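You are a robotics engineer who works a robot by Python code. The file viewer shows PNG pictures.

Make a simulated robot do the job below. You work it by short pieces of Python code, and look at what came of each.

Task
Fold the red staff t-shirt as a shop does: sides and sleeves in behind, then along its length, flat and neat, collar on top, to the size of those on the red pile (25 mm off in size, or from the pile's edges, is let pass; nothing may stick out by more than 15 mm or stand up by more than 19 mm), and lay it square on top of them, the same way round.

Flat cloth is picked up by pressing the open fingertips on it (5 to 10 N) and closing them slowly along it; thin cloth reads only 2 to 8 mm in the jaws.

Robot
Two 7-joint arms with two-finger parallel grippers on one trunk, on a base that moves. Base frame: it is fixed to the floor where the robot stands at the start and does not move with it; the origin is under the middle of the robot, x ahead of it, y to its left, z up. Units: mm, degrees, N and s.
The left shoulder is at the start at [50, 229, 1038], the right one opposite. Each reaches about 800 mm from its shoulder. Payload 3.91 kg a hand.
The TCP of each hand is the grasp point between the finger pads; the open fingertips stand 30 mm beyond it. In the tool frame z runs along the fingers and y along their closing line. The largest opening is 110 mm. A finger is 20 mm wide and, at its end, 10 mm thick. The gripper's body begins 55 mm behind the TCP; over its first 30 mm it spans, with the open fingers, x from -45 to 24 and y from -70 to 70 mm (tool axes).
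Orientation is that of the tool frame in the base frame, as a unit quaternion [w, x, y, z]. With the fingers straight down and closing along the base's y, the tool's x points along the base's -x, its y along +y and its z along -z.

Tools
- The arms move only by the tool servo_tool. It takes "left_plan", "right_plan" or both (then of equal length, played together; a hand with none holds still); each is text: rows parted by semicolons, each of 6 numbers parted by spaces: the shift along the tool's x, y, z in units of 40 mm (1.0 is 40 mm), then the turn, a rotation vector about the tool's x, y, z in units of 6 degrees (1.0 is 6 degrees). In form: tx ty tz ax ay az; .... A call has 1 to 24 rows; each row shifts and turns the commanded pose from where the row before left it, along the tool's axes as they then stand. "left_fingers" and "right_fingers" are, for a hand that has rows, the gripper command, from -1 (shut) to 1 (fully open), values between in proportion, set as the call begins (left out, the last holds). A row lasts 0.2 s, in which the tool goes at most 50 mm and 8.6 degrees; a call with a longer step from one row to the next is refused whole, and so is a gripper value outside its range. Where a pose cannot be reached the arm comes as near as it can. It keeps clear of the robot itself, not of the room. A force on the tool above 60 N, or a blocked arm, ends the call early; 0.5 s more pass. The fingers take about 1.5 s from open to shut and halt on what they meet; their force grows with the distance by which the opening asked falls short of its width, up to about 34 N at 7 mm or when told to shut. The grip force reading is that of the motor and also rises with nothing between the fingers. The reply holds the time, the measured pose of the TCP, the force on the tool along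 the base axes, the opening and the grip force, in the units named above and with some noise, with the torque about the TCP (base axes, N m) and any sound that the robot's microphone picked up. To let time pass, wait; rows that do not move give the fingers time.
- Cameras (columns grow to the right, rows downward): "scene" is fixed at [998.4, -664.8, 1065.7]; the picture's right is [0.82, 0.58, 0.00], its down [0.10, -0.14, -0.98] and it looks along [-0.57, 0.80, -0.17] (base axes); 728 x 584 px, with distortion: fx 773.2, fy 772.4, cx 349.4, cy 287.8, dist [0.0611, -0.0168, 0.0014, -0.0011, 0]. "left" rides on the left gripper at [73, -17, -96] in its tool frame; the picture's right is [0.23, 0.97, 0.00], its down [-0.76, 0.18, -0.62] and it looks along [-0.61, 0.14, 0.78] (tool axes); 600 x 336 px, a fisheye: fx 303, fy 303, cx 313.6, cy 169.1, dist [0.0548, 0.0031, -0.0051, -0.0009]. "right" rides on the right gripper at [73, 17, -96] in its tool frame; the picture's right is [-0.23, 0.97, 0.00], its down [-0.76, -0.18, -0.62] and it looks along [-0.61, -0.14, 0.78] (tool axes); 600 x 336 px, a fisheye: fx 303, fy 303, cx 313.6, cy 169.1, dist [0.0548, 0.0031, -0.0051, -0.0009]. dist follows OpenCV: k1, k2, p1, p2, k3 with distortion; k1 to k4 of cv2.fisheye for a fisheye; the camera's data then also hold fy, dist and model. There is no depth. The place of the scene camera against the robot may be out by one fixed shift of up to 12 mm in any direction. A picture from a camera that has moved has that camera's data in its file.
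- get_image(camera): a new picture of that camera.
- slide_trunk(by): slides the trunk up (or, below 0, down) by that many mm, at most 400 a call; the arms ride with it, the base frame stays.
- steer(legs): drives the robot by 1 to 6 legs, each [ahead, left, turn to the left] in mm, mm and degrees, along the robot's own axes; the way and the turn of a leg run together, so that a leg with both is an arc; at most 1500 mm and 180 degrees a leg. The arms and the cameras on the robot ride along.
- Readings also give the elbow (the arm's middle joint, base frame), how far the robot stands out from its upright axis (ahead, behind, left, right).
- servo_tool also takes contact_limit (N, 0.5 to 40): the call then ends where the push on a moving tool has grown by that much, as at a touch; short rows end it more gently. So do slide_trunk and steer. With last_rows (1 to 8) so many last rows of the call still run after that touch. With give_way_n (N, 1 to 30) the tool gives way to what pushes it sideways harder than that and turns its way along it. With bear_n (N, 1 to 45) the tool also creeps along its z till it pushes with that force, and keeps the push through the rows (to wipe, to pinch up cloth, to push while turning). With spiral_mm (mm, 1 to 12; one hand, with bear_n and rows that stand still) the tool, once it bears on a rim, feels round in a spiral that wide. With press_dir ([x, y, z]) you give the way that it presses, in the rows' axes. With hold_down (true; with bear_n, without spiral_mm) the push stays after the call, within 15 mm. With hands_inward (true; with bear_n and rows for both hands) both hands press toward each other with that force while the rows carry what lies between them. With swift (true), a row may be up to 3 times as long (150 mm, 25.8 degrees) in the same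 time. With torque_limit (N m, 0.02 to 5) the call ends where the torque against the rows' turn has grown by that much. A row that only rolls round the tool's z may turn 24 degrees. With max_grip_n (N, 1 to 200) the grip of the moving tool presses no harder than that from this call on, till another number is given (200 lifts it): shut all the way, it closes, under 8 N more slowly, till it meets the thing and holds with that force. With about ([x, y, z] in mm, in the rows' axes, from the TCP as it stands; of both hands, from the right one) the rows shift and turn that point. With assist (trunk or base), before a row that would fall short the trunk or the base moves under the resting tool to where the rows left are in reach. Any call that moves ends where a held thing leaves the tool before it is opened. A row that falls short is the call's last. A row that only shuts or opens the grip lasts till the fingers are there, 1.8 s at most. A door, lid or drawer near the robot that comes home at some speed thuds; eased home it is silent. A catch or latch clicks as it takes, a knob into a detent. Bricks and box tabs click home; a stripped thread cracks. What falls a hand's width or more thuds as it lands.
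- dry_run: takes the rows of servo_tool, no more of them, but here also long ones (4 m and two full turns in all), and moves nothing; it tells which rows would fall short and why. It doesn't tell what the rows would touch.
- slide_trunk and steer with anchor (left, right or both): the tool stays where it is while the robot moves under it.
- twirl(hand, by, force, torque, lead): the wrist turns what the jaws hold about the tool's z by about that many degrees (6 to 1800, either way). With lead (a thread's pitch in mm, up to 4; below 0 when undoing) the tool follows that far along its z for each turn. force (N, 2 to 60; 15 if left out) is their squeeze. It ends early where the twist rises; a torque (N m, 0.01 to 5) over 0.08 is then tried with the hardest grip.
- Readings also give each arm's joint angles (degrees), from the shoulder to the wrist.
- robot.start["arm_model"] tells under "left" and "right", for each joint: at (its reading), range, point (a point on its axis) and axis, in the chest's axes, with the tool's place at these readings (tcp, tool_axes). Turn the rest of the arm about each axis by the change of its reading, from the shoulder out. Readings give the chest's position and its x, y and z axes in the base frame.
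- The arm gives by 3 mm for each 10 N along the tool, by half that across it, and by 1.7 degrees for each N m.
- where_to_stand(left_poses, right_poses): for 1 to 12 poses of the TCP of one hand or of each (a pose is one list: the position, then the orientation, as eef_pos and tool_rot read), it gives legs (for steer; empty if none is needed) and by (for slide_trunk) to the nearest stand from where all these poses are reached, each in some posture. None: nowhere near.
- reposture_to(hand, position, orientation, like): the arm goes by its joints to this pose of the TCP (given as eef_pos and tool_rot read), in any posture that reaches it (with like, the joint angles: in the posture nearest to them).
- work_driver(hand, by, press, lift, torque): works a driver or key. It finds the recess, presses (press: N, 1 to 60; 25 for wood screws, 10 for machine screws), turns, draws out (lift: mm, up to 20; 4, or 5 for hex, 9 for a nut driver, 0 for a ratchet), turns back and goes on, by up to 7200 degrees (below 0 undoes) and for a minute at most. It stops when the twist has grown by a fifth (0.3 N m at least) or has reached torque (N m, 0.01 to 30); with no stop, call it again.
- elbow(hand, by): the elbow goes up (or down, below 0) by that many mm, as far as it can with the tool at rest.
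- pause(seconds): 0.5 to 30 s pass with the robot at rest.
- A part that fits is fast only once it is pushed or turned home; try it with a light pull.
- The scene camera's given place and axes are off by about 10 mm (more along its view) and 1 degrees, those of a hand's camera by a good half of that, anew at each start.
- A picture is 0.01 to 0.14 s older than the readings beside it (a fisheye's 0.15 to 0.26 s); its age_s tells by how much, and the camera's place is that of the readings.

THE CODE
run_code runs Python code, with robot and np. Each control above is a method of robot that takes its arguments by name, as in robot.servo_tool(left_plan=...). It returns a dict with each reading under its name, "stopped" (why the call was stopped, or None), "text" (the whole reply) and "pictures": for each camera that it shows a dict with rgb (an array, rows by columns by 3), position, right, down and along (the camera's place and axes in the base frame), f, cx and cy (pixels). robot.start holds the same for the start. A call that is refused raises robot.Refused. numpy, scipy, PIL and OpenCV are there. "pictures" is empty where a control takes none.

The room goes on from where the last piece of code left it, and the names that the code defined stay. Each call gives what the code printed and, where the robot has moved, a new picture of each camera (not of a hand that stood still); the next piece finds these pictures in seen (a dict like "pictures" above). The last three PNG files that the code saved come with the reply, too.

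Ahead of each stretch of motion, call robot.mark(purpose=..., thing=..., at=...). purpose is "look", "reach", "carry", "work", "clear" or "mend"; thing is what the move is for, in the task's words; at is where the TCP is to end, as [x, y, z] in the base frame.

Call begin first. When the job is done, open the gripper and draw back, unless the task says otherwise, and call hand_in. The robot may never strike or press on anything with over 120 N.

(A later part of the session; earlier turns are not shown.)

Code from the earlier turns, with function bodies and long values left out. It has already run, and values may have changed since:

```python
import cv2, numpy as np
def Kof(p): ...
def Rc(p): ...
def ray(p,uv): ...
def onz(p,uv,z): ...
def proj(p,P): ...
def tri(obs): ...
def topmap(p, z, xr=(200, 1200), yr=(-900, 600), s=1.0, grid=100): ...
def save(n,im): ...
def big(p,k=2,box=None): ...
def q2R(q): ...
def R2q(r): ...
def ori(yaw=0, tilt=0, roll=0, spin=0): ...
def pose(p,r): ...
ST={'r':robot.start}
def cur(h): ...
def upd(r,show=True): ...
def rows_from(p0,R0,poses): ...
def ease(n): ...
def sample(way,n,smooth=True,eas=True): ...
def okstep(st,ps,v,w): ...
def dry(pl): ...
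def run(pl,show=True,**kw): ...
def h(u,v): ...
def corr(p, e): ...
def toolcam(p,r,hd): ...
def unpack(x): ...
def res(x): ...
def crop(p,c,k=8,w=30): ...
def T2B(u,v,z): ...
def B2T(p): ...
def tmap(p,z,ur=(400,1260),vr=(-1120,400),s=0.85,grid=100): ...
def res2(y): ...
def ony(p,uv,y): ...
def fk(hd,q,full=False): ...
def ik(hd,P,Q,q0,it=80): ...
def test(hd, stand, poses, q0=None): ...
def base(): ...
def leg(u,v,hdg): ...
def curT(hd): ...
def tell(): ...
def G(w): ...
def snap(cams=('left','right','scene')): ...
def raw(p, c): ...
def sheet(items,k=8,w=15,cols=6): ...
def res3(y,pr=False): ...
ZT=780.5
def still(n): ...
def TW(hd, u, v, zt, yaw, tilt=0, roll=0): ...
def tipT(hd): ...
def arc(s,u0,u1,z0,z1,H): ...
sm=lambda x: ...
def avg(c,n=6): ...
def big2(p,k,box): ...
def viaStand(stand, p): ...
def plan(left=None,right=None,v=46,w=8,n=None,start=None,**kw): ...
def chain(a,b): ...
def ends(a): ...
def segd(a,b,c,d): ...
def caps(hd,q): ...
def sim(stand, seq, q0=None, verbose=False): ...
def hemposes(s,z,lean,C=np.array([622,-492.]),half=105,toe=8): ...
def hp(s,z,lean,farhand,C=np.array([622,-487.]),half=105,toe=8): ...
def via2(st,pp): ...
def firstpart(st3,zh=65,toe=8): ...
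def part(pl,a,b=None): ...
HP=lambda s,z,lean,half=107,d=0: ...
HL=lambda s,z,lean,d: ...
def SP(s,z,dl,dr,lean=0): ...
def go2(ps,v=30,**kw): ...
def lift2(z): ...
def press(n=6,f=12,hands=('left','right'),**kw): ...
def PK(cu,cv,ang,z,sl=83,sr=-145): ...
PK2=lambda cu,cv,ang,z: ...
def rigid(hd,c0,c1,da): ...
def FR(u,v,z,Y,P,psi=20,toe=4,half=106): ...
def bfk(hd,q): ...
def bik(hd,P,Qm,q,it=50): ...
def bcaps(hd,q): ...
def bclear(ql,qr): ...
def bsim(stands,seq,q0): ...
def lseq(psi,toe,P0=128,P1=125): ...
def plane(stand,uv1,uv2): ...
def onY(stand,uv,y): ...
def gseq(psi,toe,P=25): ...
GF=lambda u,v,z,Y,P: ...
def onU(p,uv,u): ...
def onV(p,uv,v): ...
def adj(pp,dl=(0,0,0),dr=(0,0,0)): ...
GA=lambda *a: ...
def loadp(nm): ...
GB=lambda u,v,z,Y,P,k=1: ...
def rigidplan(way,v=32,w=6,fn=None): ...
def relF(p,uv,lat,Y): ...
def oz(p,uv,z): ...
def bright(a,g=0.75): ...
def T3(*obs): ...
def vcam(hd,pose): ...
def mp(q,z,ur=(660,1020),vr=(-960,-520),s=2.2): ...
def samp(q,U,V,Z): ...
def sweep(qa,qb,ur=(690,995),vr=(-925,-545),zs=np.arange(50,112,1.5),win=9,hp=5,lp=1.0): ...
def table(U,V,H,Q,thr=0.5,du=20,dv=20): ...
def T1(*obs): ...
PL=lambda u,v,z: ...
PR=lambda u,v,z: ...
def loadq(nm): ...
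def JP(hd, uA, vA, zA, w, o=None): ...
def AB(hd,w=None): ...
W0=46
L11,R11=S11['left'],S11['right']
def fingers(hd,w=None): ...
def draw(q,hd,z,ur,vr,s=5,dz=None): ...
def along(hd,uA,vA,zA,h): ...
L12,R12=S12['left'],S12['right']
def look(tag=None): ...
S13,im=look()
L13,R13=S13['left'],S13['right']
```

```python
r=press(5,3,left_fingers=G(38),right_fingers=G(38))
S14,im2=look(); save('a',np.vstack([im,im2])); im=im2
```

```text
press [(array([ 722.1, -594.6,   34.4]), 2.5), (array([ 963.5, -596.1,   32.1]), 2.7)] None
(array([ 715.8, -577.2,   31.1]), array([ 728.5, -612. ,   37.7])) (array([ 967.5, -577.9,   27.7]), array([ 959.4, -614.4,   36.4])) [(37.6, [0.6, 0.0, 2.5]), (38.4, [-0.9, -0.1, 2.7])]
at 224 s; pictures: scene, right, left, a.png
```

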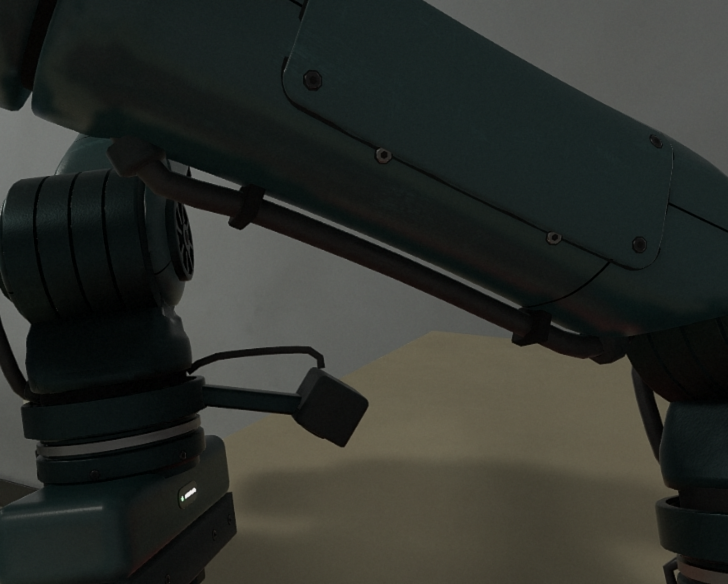

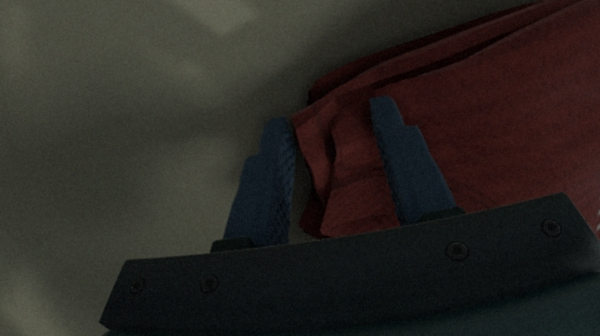

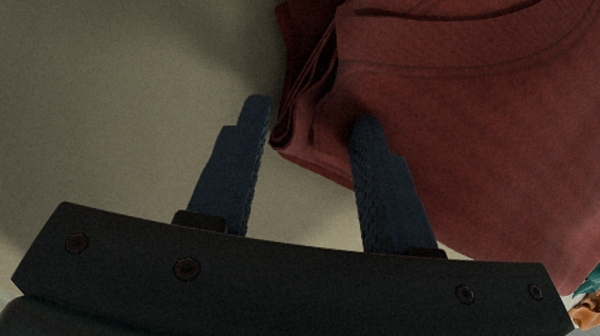

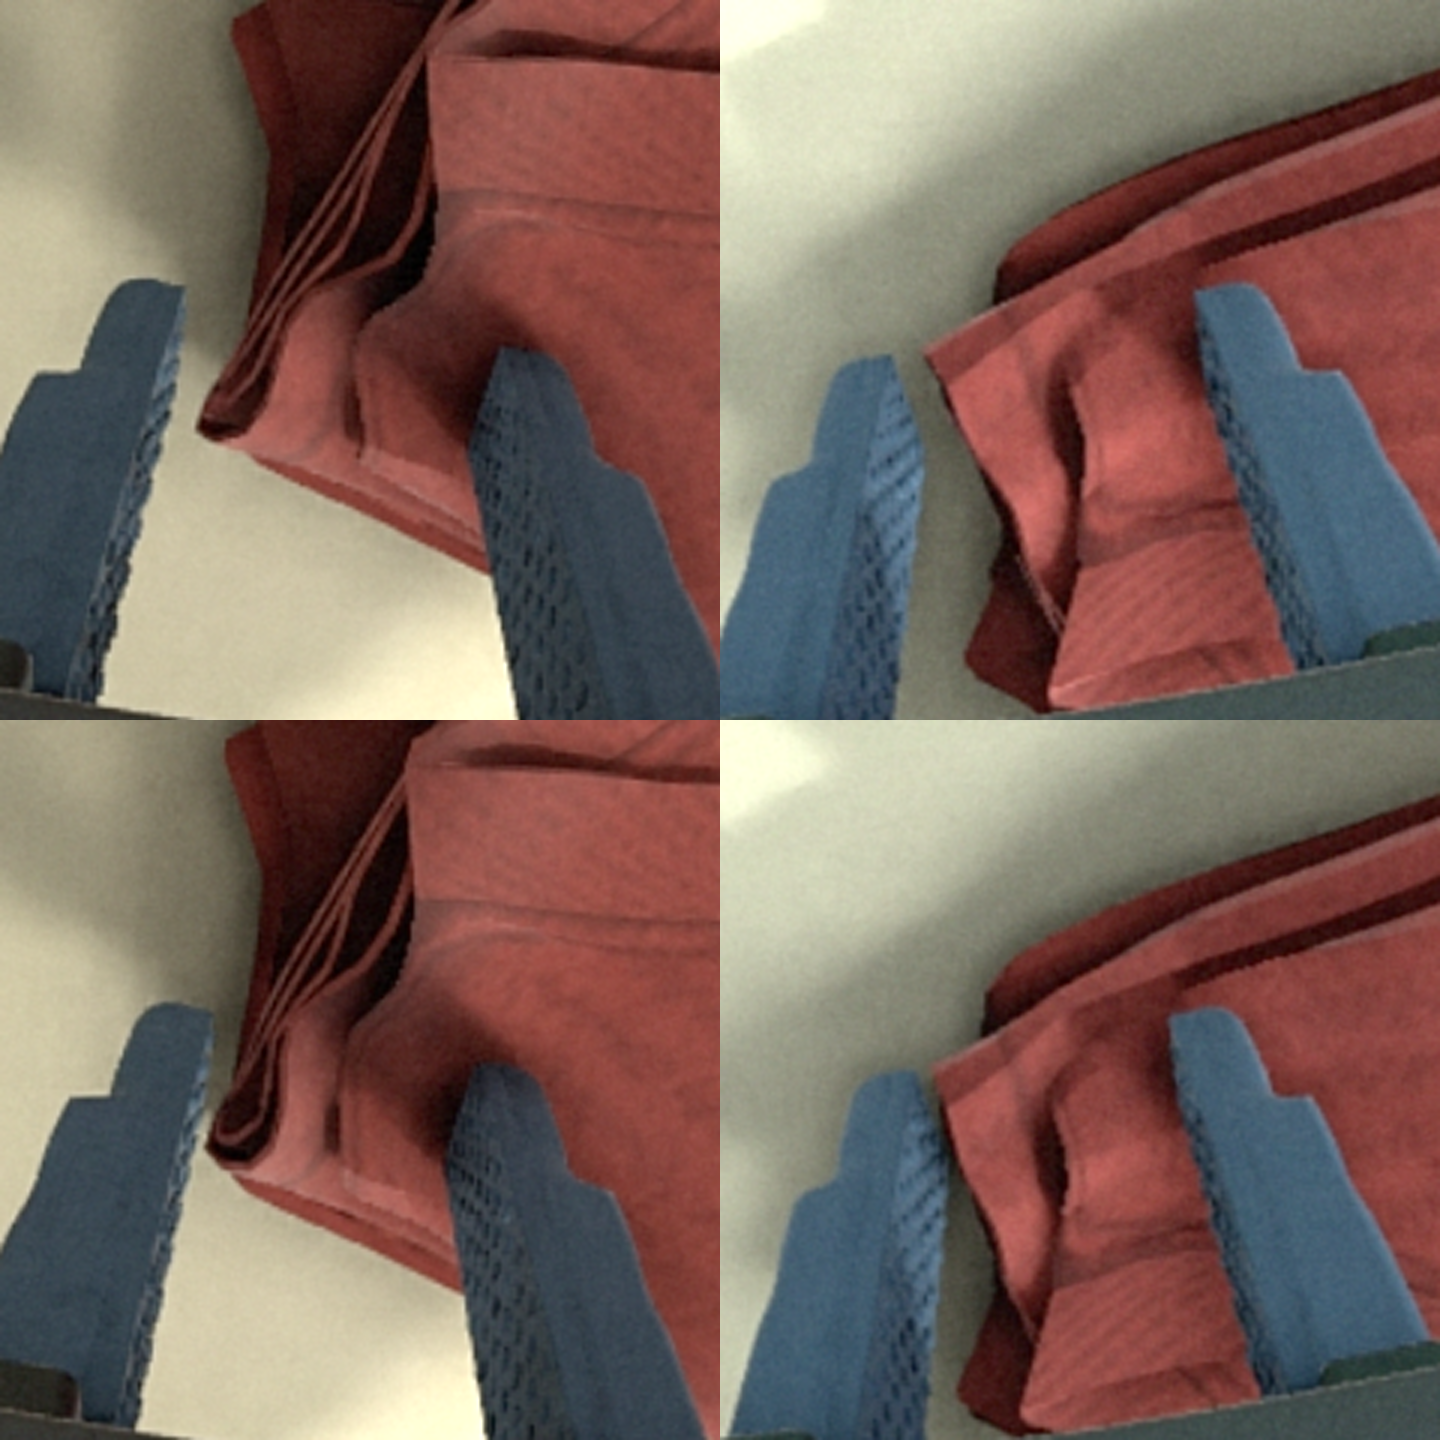

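```python
def step(lA,rA,w,n=3):
    pl=plan(left=[JP('left',*lA,w)],right=[JP('right',*rA,w)],n=n)
    return run(pl,False,left_fingers=G(w),right_fingers=G(w))
r=step((714,-575.5,34.5),(967,-575.5,32),33)
S15,im2=look(); save('a',np.vstack([im,im2])); im=im2
```

```text
(array([ 714.1, -576.2,   33.4]), array([ 724.9, -605.7,   39.1])) (array([ 967.9, -575.7,   31.6]), array([ 961.4, -606.9,   39. ])) [(31.9, [0.9, -0.5, 1.7]), (32.7, [-0.6, -0.3, 1.2])]
at 229 s; pictures: scene, right, left, a.png
```

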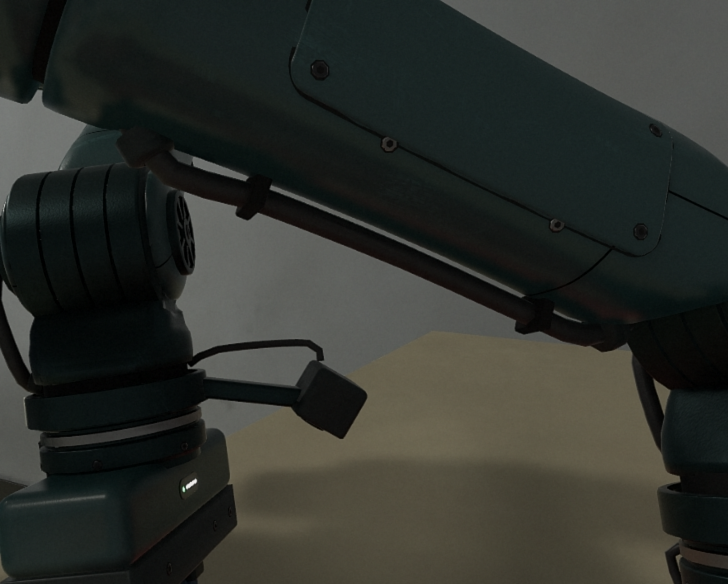

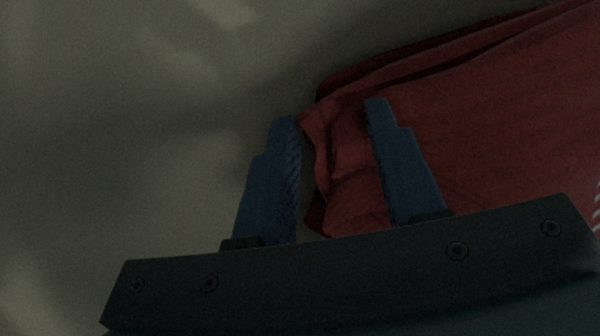

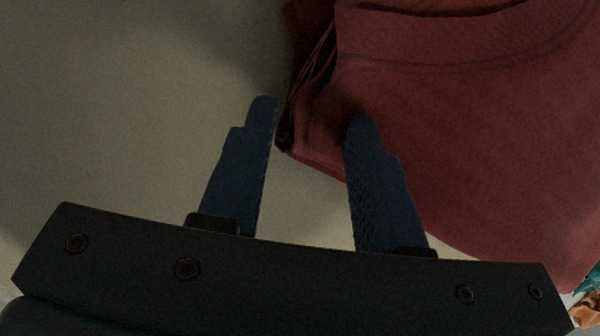

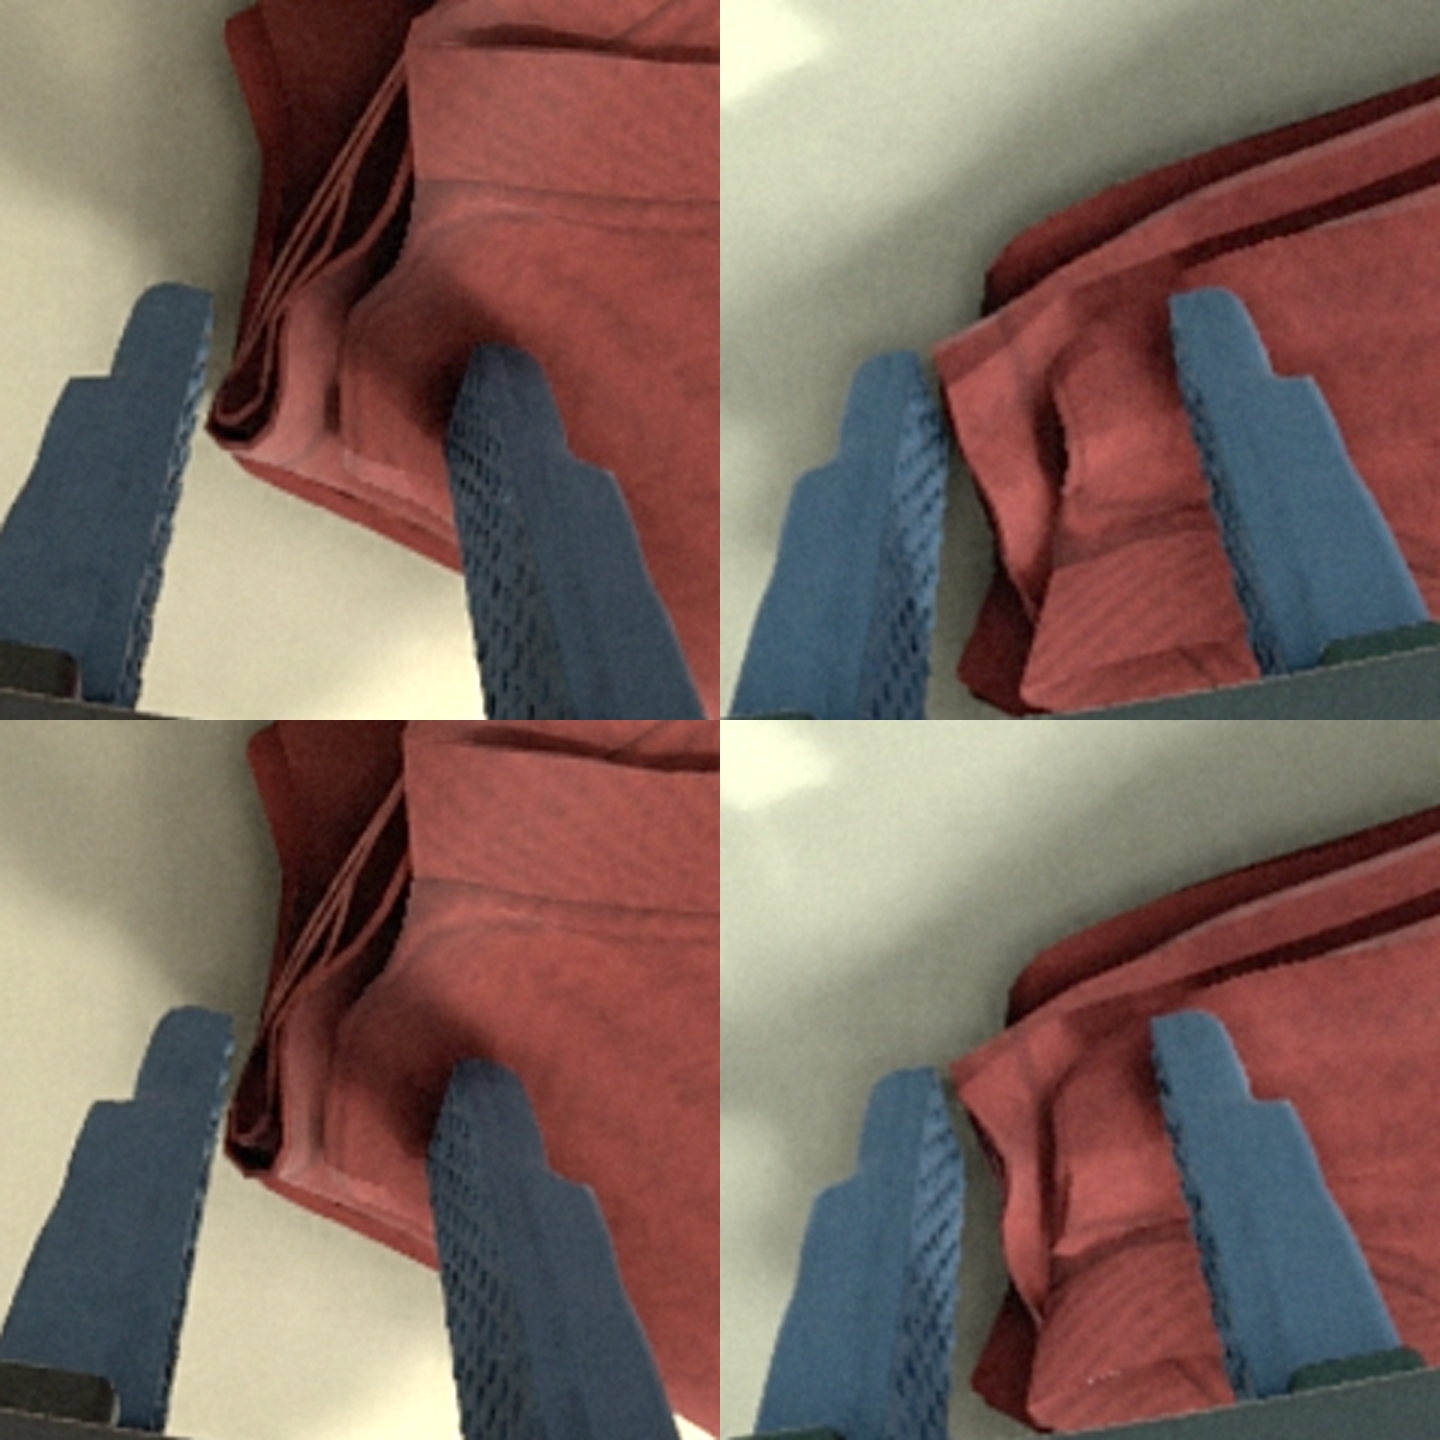

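```python
S16={c:avg(c,6) for c in('left','right')}
L14,R14,L15,R15=S14['left'],S14['right'],S16['left'],S16['right']
print(AB('left'),AB('right'))
save('a',np.hstack([np.array(tmap(q,ZT+52,(890,1010),(-680,-540),3.5,20)) for q in(R13,R14,R15)]))
save('b',np.hstack([np.array(tmap(q,ZT+52,(680,800),(-680,-540),3.5,20)) for q in(L13,L14,L15)]))
save('c',np.vstack([big2(L15,2,(0,0,600,300)),big2(R15,2,(0,0,600,260))]))
```

```text
(array([ 714.1, -576.2,   33.4]), array([ 724.9, -605.7,   39.1])) (array([ 967.9, -575.7,   31.6]), array([ 961.4, -606.9,   39. ]))
at 229 s; pictures: a.png, b.png, c.png
```

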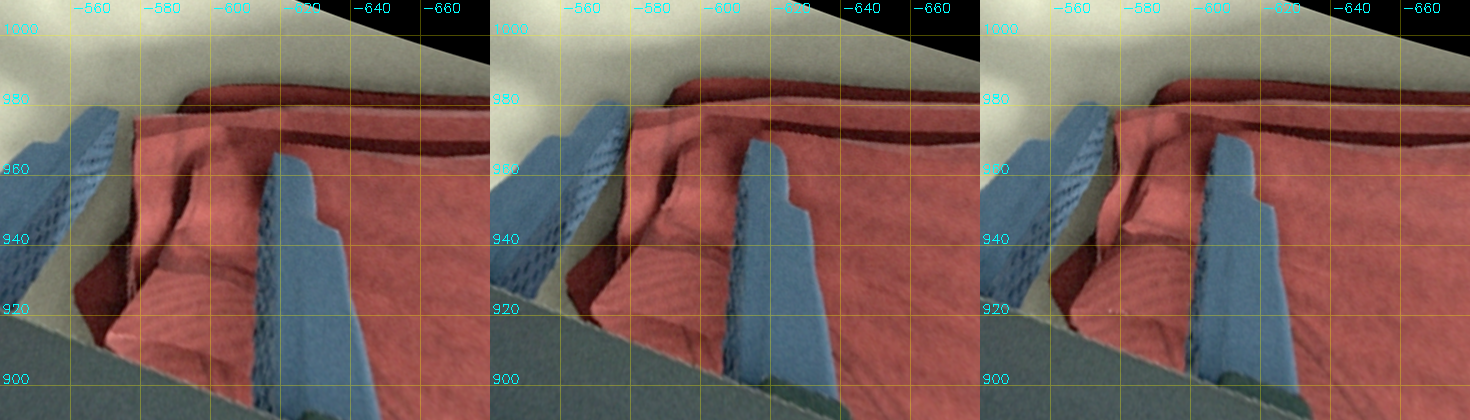

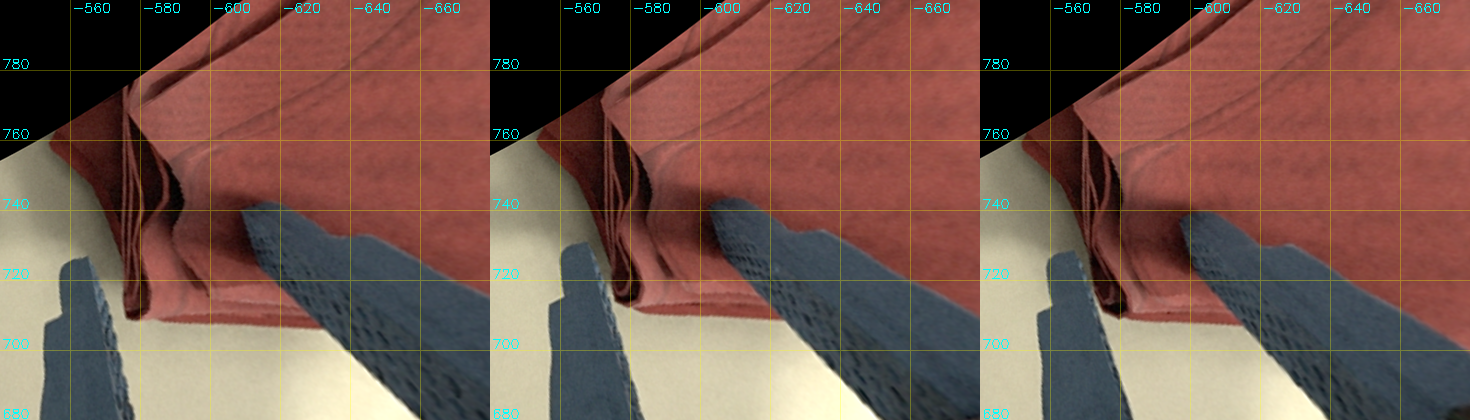

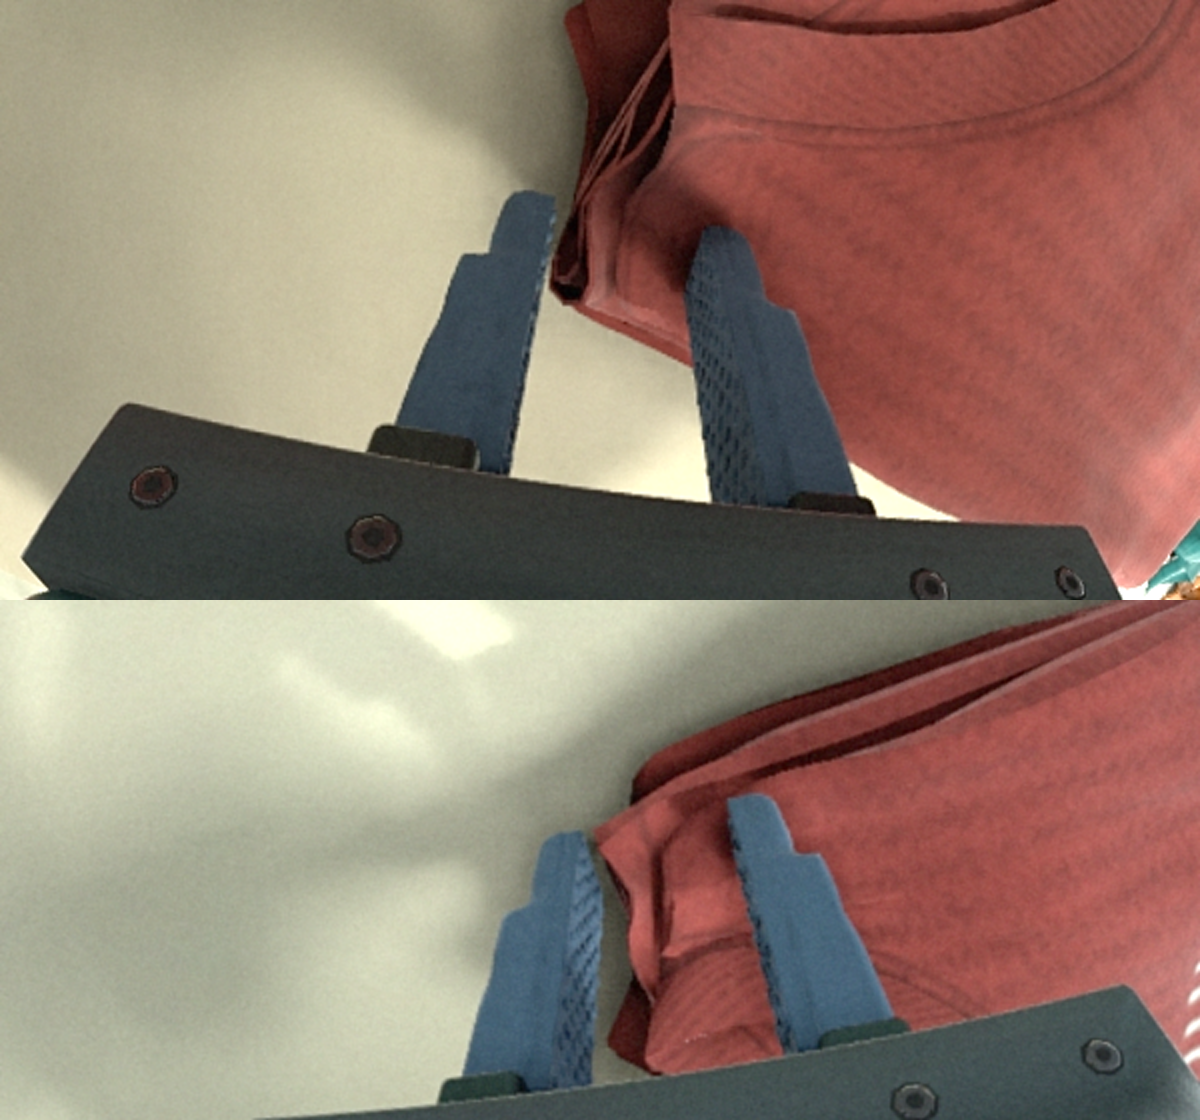

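```python
robot.mark(purpose='clear',thing='hem corners of the red staff t-shirt',at=[float(x) for x in JP('right',962,-565,105,W0)[0]])
r=step((712,-574.5,33.5),(967,-574,31),46,n=3)
print(AB('left'),AB('right'),r['left_contact_force'],r['right_contact_force'])
pl=plan(left=[JP('left',711,-570,62,W0),JP('left',715,-562,110,W0)],right=[JP('right',965,-569,60,W0),JP('right',960,-566,112,W0)],v=28)
r=run(pl,False)
S17={c:avg(c,6) for c in('left','right')}
FRp=lambda u,v,z,t=15: TW('right',u,v,z,90,t)
robot.mark(purpose='reach',thing='fold of the red staff t-shirt',at=[float(x) for x in FRp(840,-915,135)[0]])
pl=plan(right=[TW('right',915,-720,175,135,0,6),TW('right',855,-880,165,98,12),FRp(840,-915,135)])
r=dry(pl); print(len(pl['right'][1]))
print([np.round(B2T(p_+30*o.apply([0,0,1]))-[0,0,ZT]).astype(int).tolist() for p_,o in pl['right'][1]])
st=tuple(base())+(1171,); q0={hd:ST['r'][hd+'_joint angles'] for hd in('left','right')}
ER,MG,CL,QS=bsim([st],[(cur('left'),x) for x in pl['right'][1]+[FRp(785,-890,45),FRp(900,-890,45)]],q0); print(np.round(CL[:,0]),np.round(MG[:,0]),np.round(QS[-3:,0,7:]))
save('a',np.vstack([big2(S17['left'],2,(0,0,600,300)),big2(S17['right'],2,(0,0,600,260))]))
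```

```text
(array([ 712.4, -575. ,   33.1]), array([ 727.8, -617.6,   40.8])) (array([ 967.5, -573.8,   31. ]), array([ 958.2, -617.3,   41.1])) [0.0, 0.9, 1.4] [-0.1, 0.9, 0.9]
every row is in reach
13
[[953, -599, 127], [947, -621, 142], [940, -645, 156], [931, -671, 167], [923, -697, 174], [914, -724, 176], [905, -752, 176], [894, -782, 175], [882, -812, 173], [870, -843, 171], [857, -874, 167], [846, -901, 151], [840, -915, 136]]
[ 87. 108. 129. 147. 158. 168. 178. 192. 209. 229. 251. 270. 274. 252. 274.] [13. 13. 13. 13. 13. 13. 13. 13. 13. 13. 13. 13. 13. 13. 13.] [[ 84.  93. -91.  89. -75.  77. 110.]
 [ 71.  95. -97. 100. -78.  57. 115.]
 [ 72.  76. -92.  68. -71.  66. 103.]]
at 232 s; pictures: scene, right, left, a.png
```

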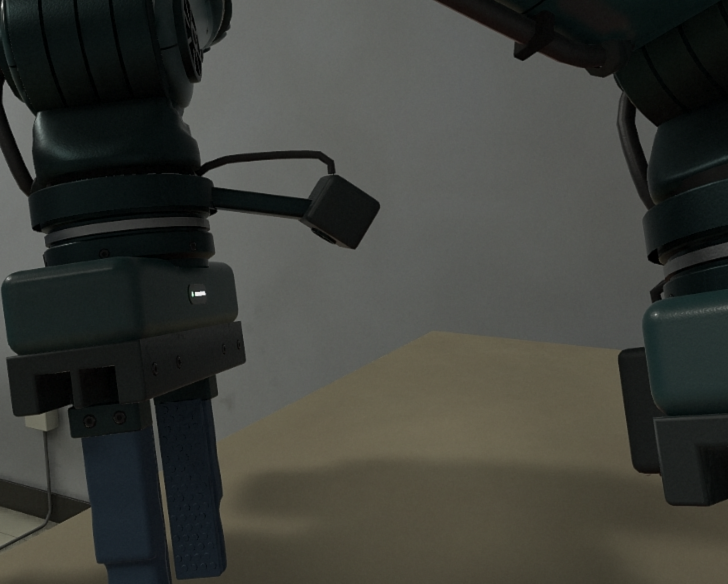

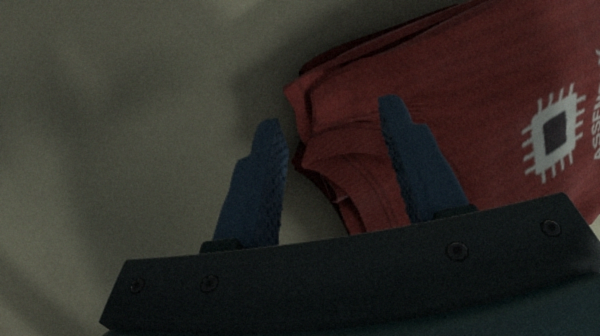

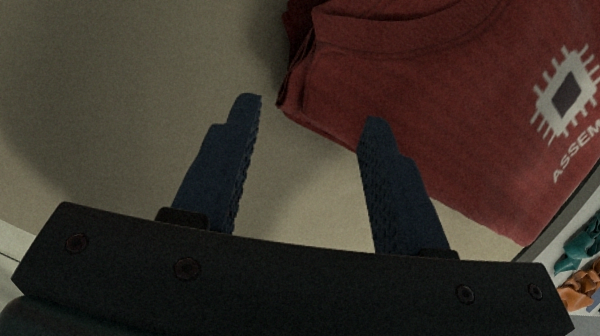

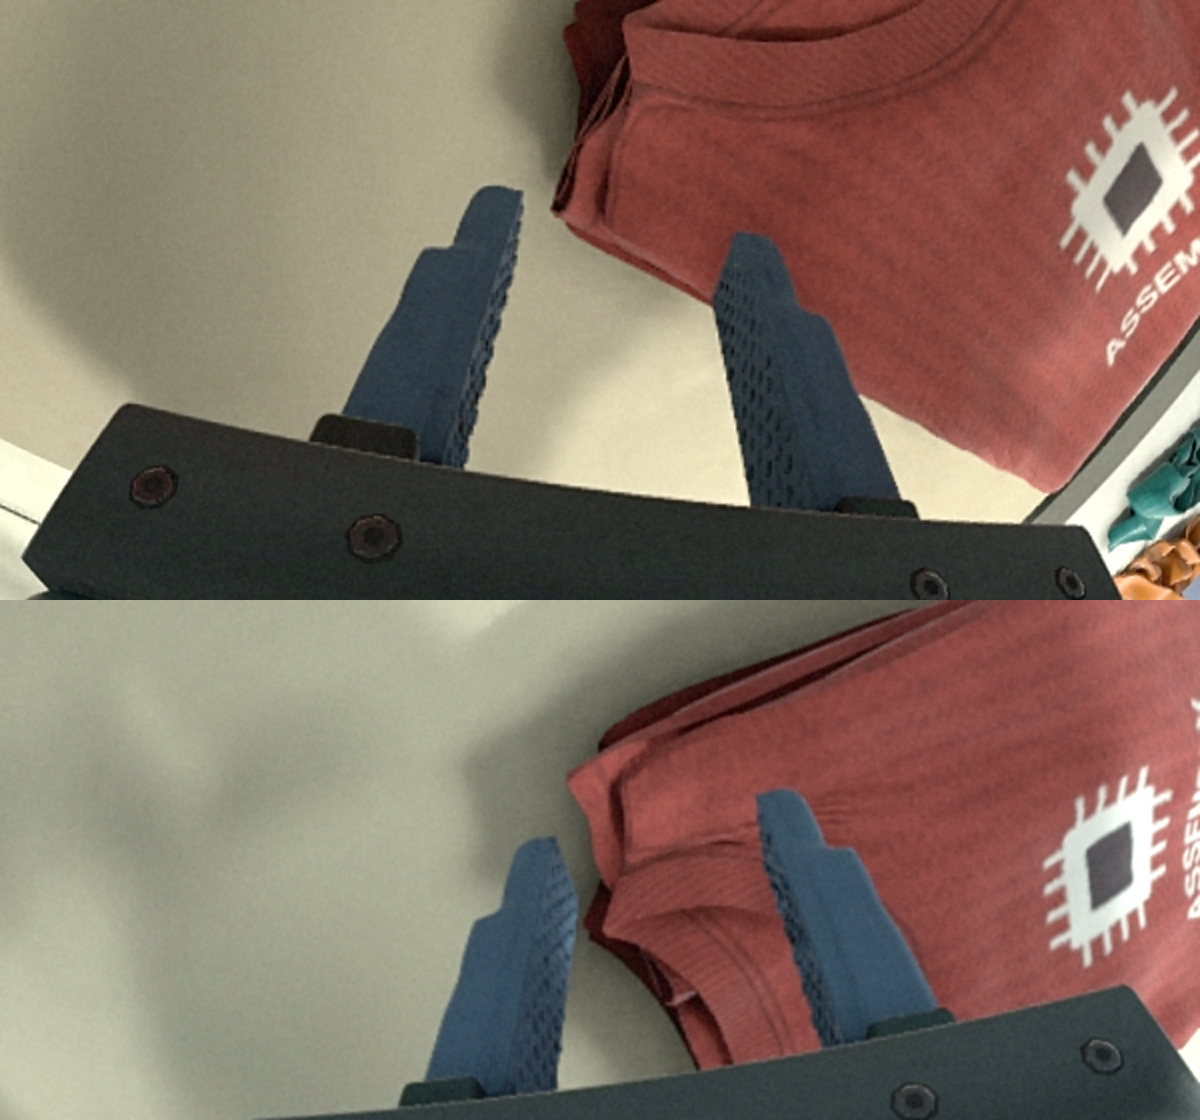

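```python
L17,R17=S17['left'],S17['right']
print(np.round(B2T(L17['position'])-[0,0,ZT]),np.round(B2T(R17['position'])-[0,0,ZT]))
print('logo',T3((L17,(1133,200)),(R17,(1110,272))))
print('near hem',oz(L17,np.array([(553,211)])/2,55).tolist(),'shoulder',oz(L17,np.array([(606,225),(612,140),(626,25)])/2,66).tolist())
print('far hem',oz(R17,np.array([(568,177),(600,275)])/2,54).tolist(),'shoulder',oz(R17,np.array([(632,180),(622,262),(605,330)])/2,66).tolist())
save('a',np.hstack([np.array(tmap(q,ZT+60,(680,800),(-680,-540),4,20)) for q in(L11,L17)]))
save('b',np.hstack([np.array(tmap(q,ZT+60,(860,1010),(-680,-540),4,20)) for q in(R11,R17)]))
```

```text
[ 760. -532.  238.] [ 997. -575.  260.]
logo ([843.8, -779.1, 79.7], [[-1.4, -1.6], [1.9, 0.3]])
near hem [[708.7, -579.4, 55.0]] shoulder [[715.2, -593.3, 66.0], [739.0, -581.0, 66.0], [769.2, -567.0, 66.0]]
far hem [[971.9, -576.9, 54.0], [936.0, -571.7, 54.0]] shoulder [[963.4, -594.8, 66.0], [940.2, -580.4, 66.0], [921.2, -565.0, 66.0]]
at 232 s; pictures: a.png, b.png
```

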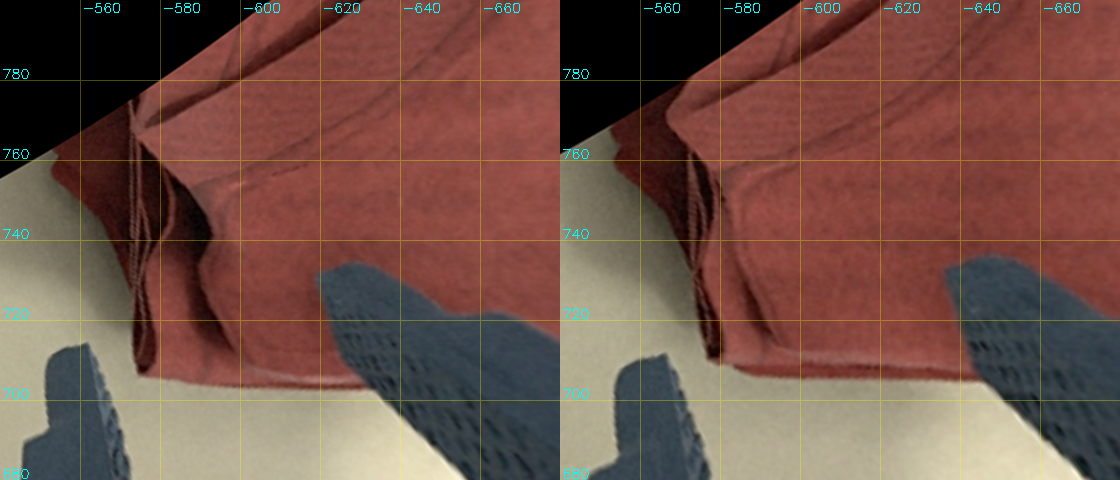

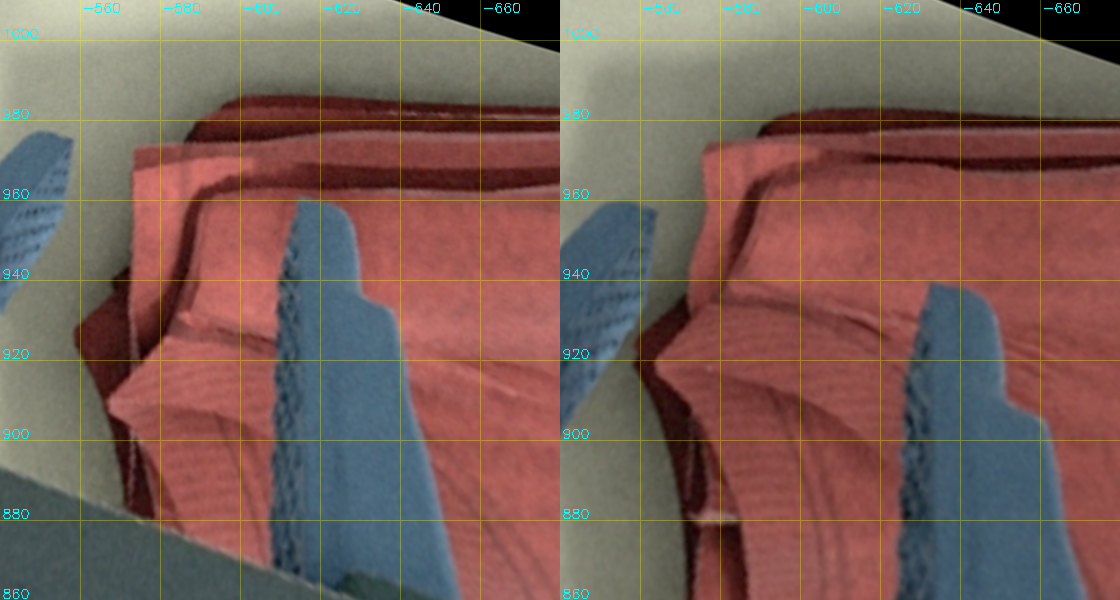

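```python
r=run(pl,right_fingers=1)
S18={c:avg(c,8) for c in('left','right')}
L18,R18=S18['left'],S18['right']
save('a',big2(R18,2,(0,0,600,336)))
print(tipT('right'),np.round(B2T(R18['position'])-[0,0,ZT]))
U,V,H,Q=sweep(L18,R18,ur=(690,995),vr=(-925,-545),zs=np.arange(50,105,1.5)); table(U,V,H,Q)
save('b',np.array(tmap(R18,ZT+65,(660,1020),(-960,-520),2.2,50)))
```

```text
t 235.2 stopped None base [331.9, -579.4, 33.8] chest [332.9, -576.3, 1171.1]
  left [778.8, -493.7, 921.9] [0.066, 0.966, 0.235, 0.086] F [0.2, -0.2, -0.4] w 46.0 g 0.1 J [94.0, -13.0, -106.8, 73.5, -87.2, 63.2, 80.3]
  right [939.5, -821.0, 945.2] [-0.087, 0.738, -0.662, -0.096] F [-0.3, -0.1, -0.3] w 109.8 g 0.1 J [114.9, 94.4, -120.6, 88.9, -77.7, 78.7, 110.7]
[ 839.4 -915.5  134.2] [  827. -1019.   239.]
   u\v -550 -570 -590 -610 -630 -650 -670 -690 -710 -730 -750 -770 -790 -810 -830 -850 -870 -890 -910
   990    .    .    .    .    .    .    .    .    .    .    .    .    .    .    .    .    .    .    .
   970    .    .    .    .    .    .    .    .    .    .    .    .    .    .    .    .    .    .    .
   950    .    .    .    .    .    .    .    .    .    .    .    .    .    .    .    .    .    .    .
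   930    .    .    .    .    .    .    .    .    .    .    .    .    .    .    .    .    .    .    .
   910    .    .    .    .    .    .    .    .    .    .   83    .    .    .    .    .    .    .    .
   890    .    .    .    .    .    .    .    .    .   80   83    .    .    .    .    .    .    .    .
   870    .    .    .    .    .    .    .    .   78   78   78   78   78    .    .    .    .    .    .
   850    .    .    .    .    .    .    .    .   77   77   78   78   78   78    .    .    .    .    .
   830    .    .    .    .    .    .    .    .    .   77   78   78   78   78   78    .    .    .   81
   810    .    .    .    .    .    .    .    .    .   78   78   74   74   78   80   80   80    .   81
   790    .    .    .    .    .    .    .    .    .   78   78   80   80   80   83   83   83    .   81
   770    .    .    .    .    .    .    .   71   74   74   98    .   80   81   83   83    .    .   81
   750    .    .    .    .    .    .    .   74   74   50   50    .   80    .    .    .    .    .   83
   730    .    .    .    .    .    .    .    .    .    .    .    .    .    .    .    .    .    .    .
   710    .    .    .    .    .   62    .    .    .    .    .    .    .    .    .   83   86   83    .
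at 235 s; pictures: scene, right, a.png, b.png
```

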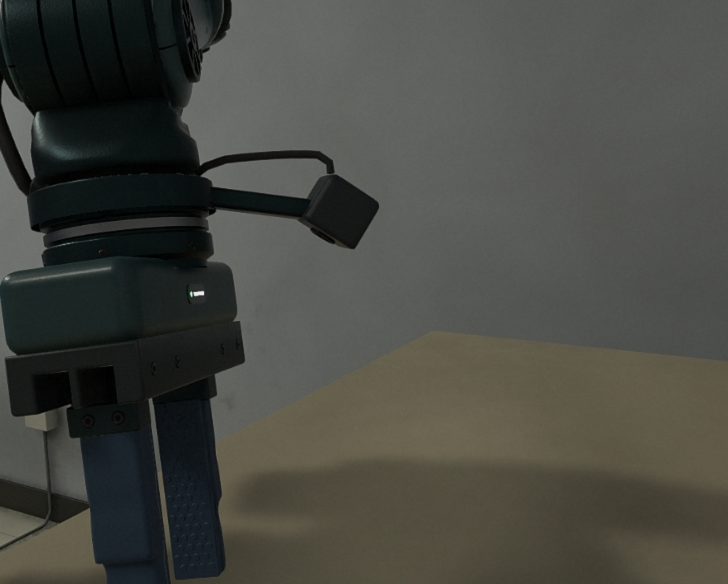

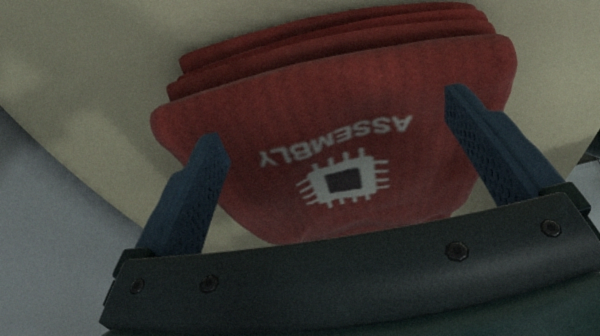

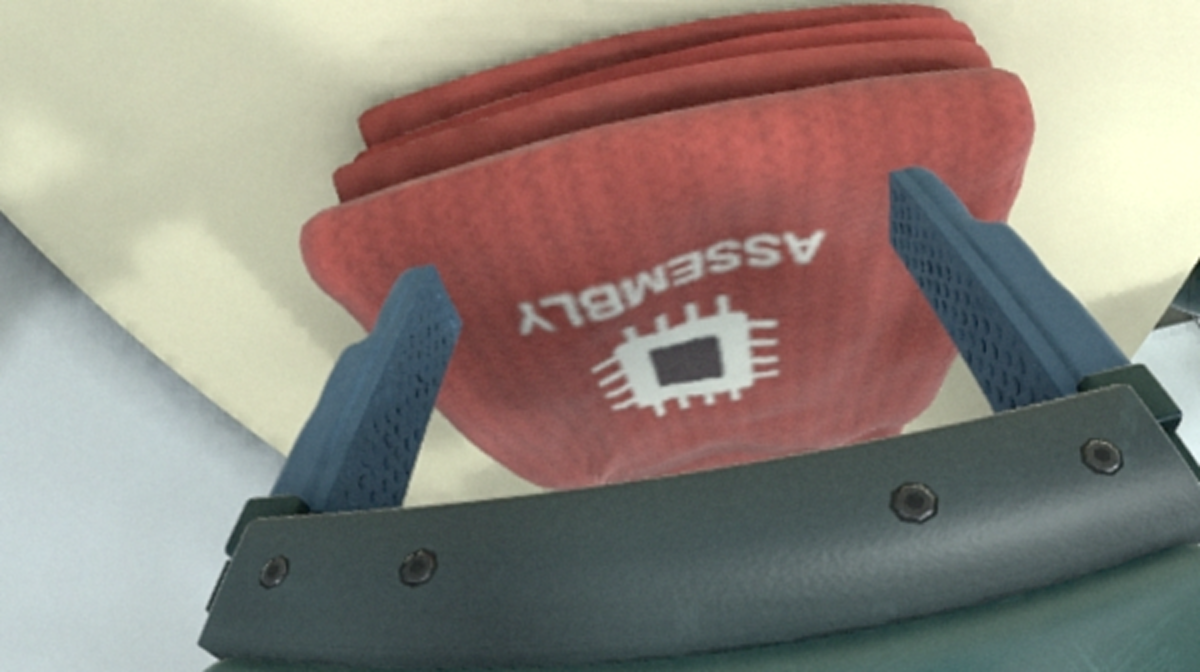

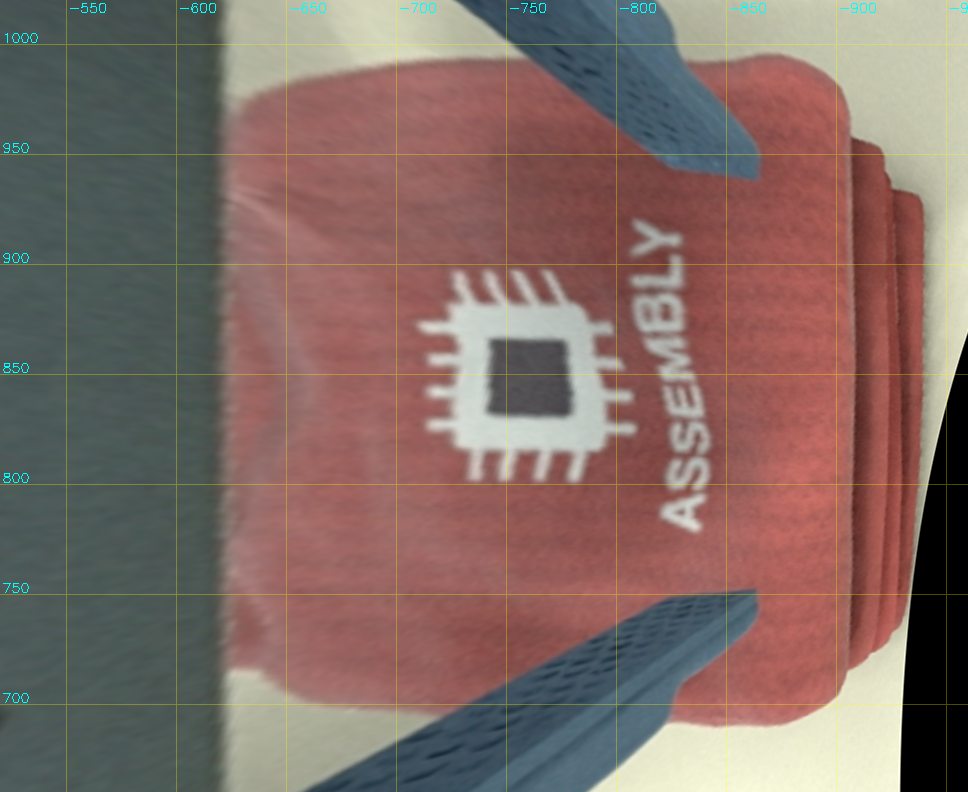

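```python
for px in((640,120),(632,90),(628,68),(622,36)): print(px,np.round(onV(R18,np.array([px])/2,-909),1))
robot.mark(purpose='work',thing='fold of the red staff t-shirt: roll forward and crease',at=[float(x) for x in FRp(840,-881,58)[0]])
pl=plan(right=[FRp(840,-897,96),FRp(840,-895,77),FRp(840,-882,58)],v=12)
r=dry(pl); assert 'fall short' not in r['text']
r=run(pl)
S19={c:avg(c,6) for c in('left','right')}
L19,R19=S19['left'],S19['right']
print(tipT('right'))
save('a',big2(R19,2,(0,0,600,280)))
save('b',np.hstack([np.array(tmap(q,ZT+60,(680,800),(-680,-540),4,20)) for q in(L18,L19)]))
save('c',np.vstack([big2(L18,2,(0,0,600,270)),big2(L19,2,(0,0,600,270))]))
```

```text
(640, 120) [ 840.3 -909.    68.5]
(632, 90) [ 841.8 -909.    48.1]
(628, 68) [ 842.3 -909.    31.2]
(622, 36) [ 843.3 -909.     2.3]
every row is in reach
t 237.4 stopped None base [331.9, -579.4, 33.8] chest [332.8, -576.4, 1171.1]
  left [778.8, -493.8, 921.9] [0.066, 0.966, 0.235, 0.086] F [0.2, -0.2, -0.3] w 46.0 g 0.0 J [94.0, -13.0, -106.8, 73.5, -87.2, 63.2, 80.3]
  right [935.4, -787.5, 868.8] [-0.086, 0.74, -0.659, -0.102] F [0.1, -0.7, 1.2] w 109.8 g 0.1 J [104.3, 87.1, -127.0, 87.9, -72.7, 61.4, 110.7]
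[ 838.9 -881.5   57.9]
at 238 s; pictures: scene, right, a.png, b.png, c.png
```

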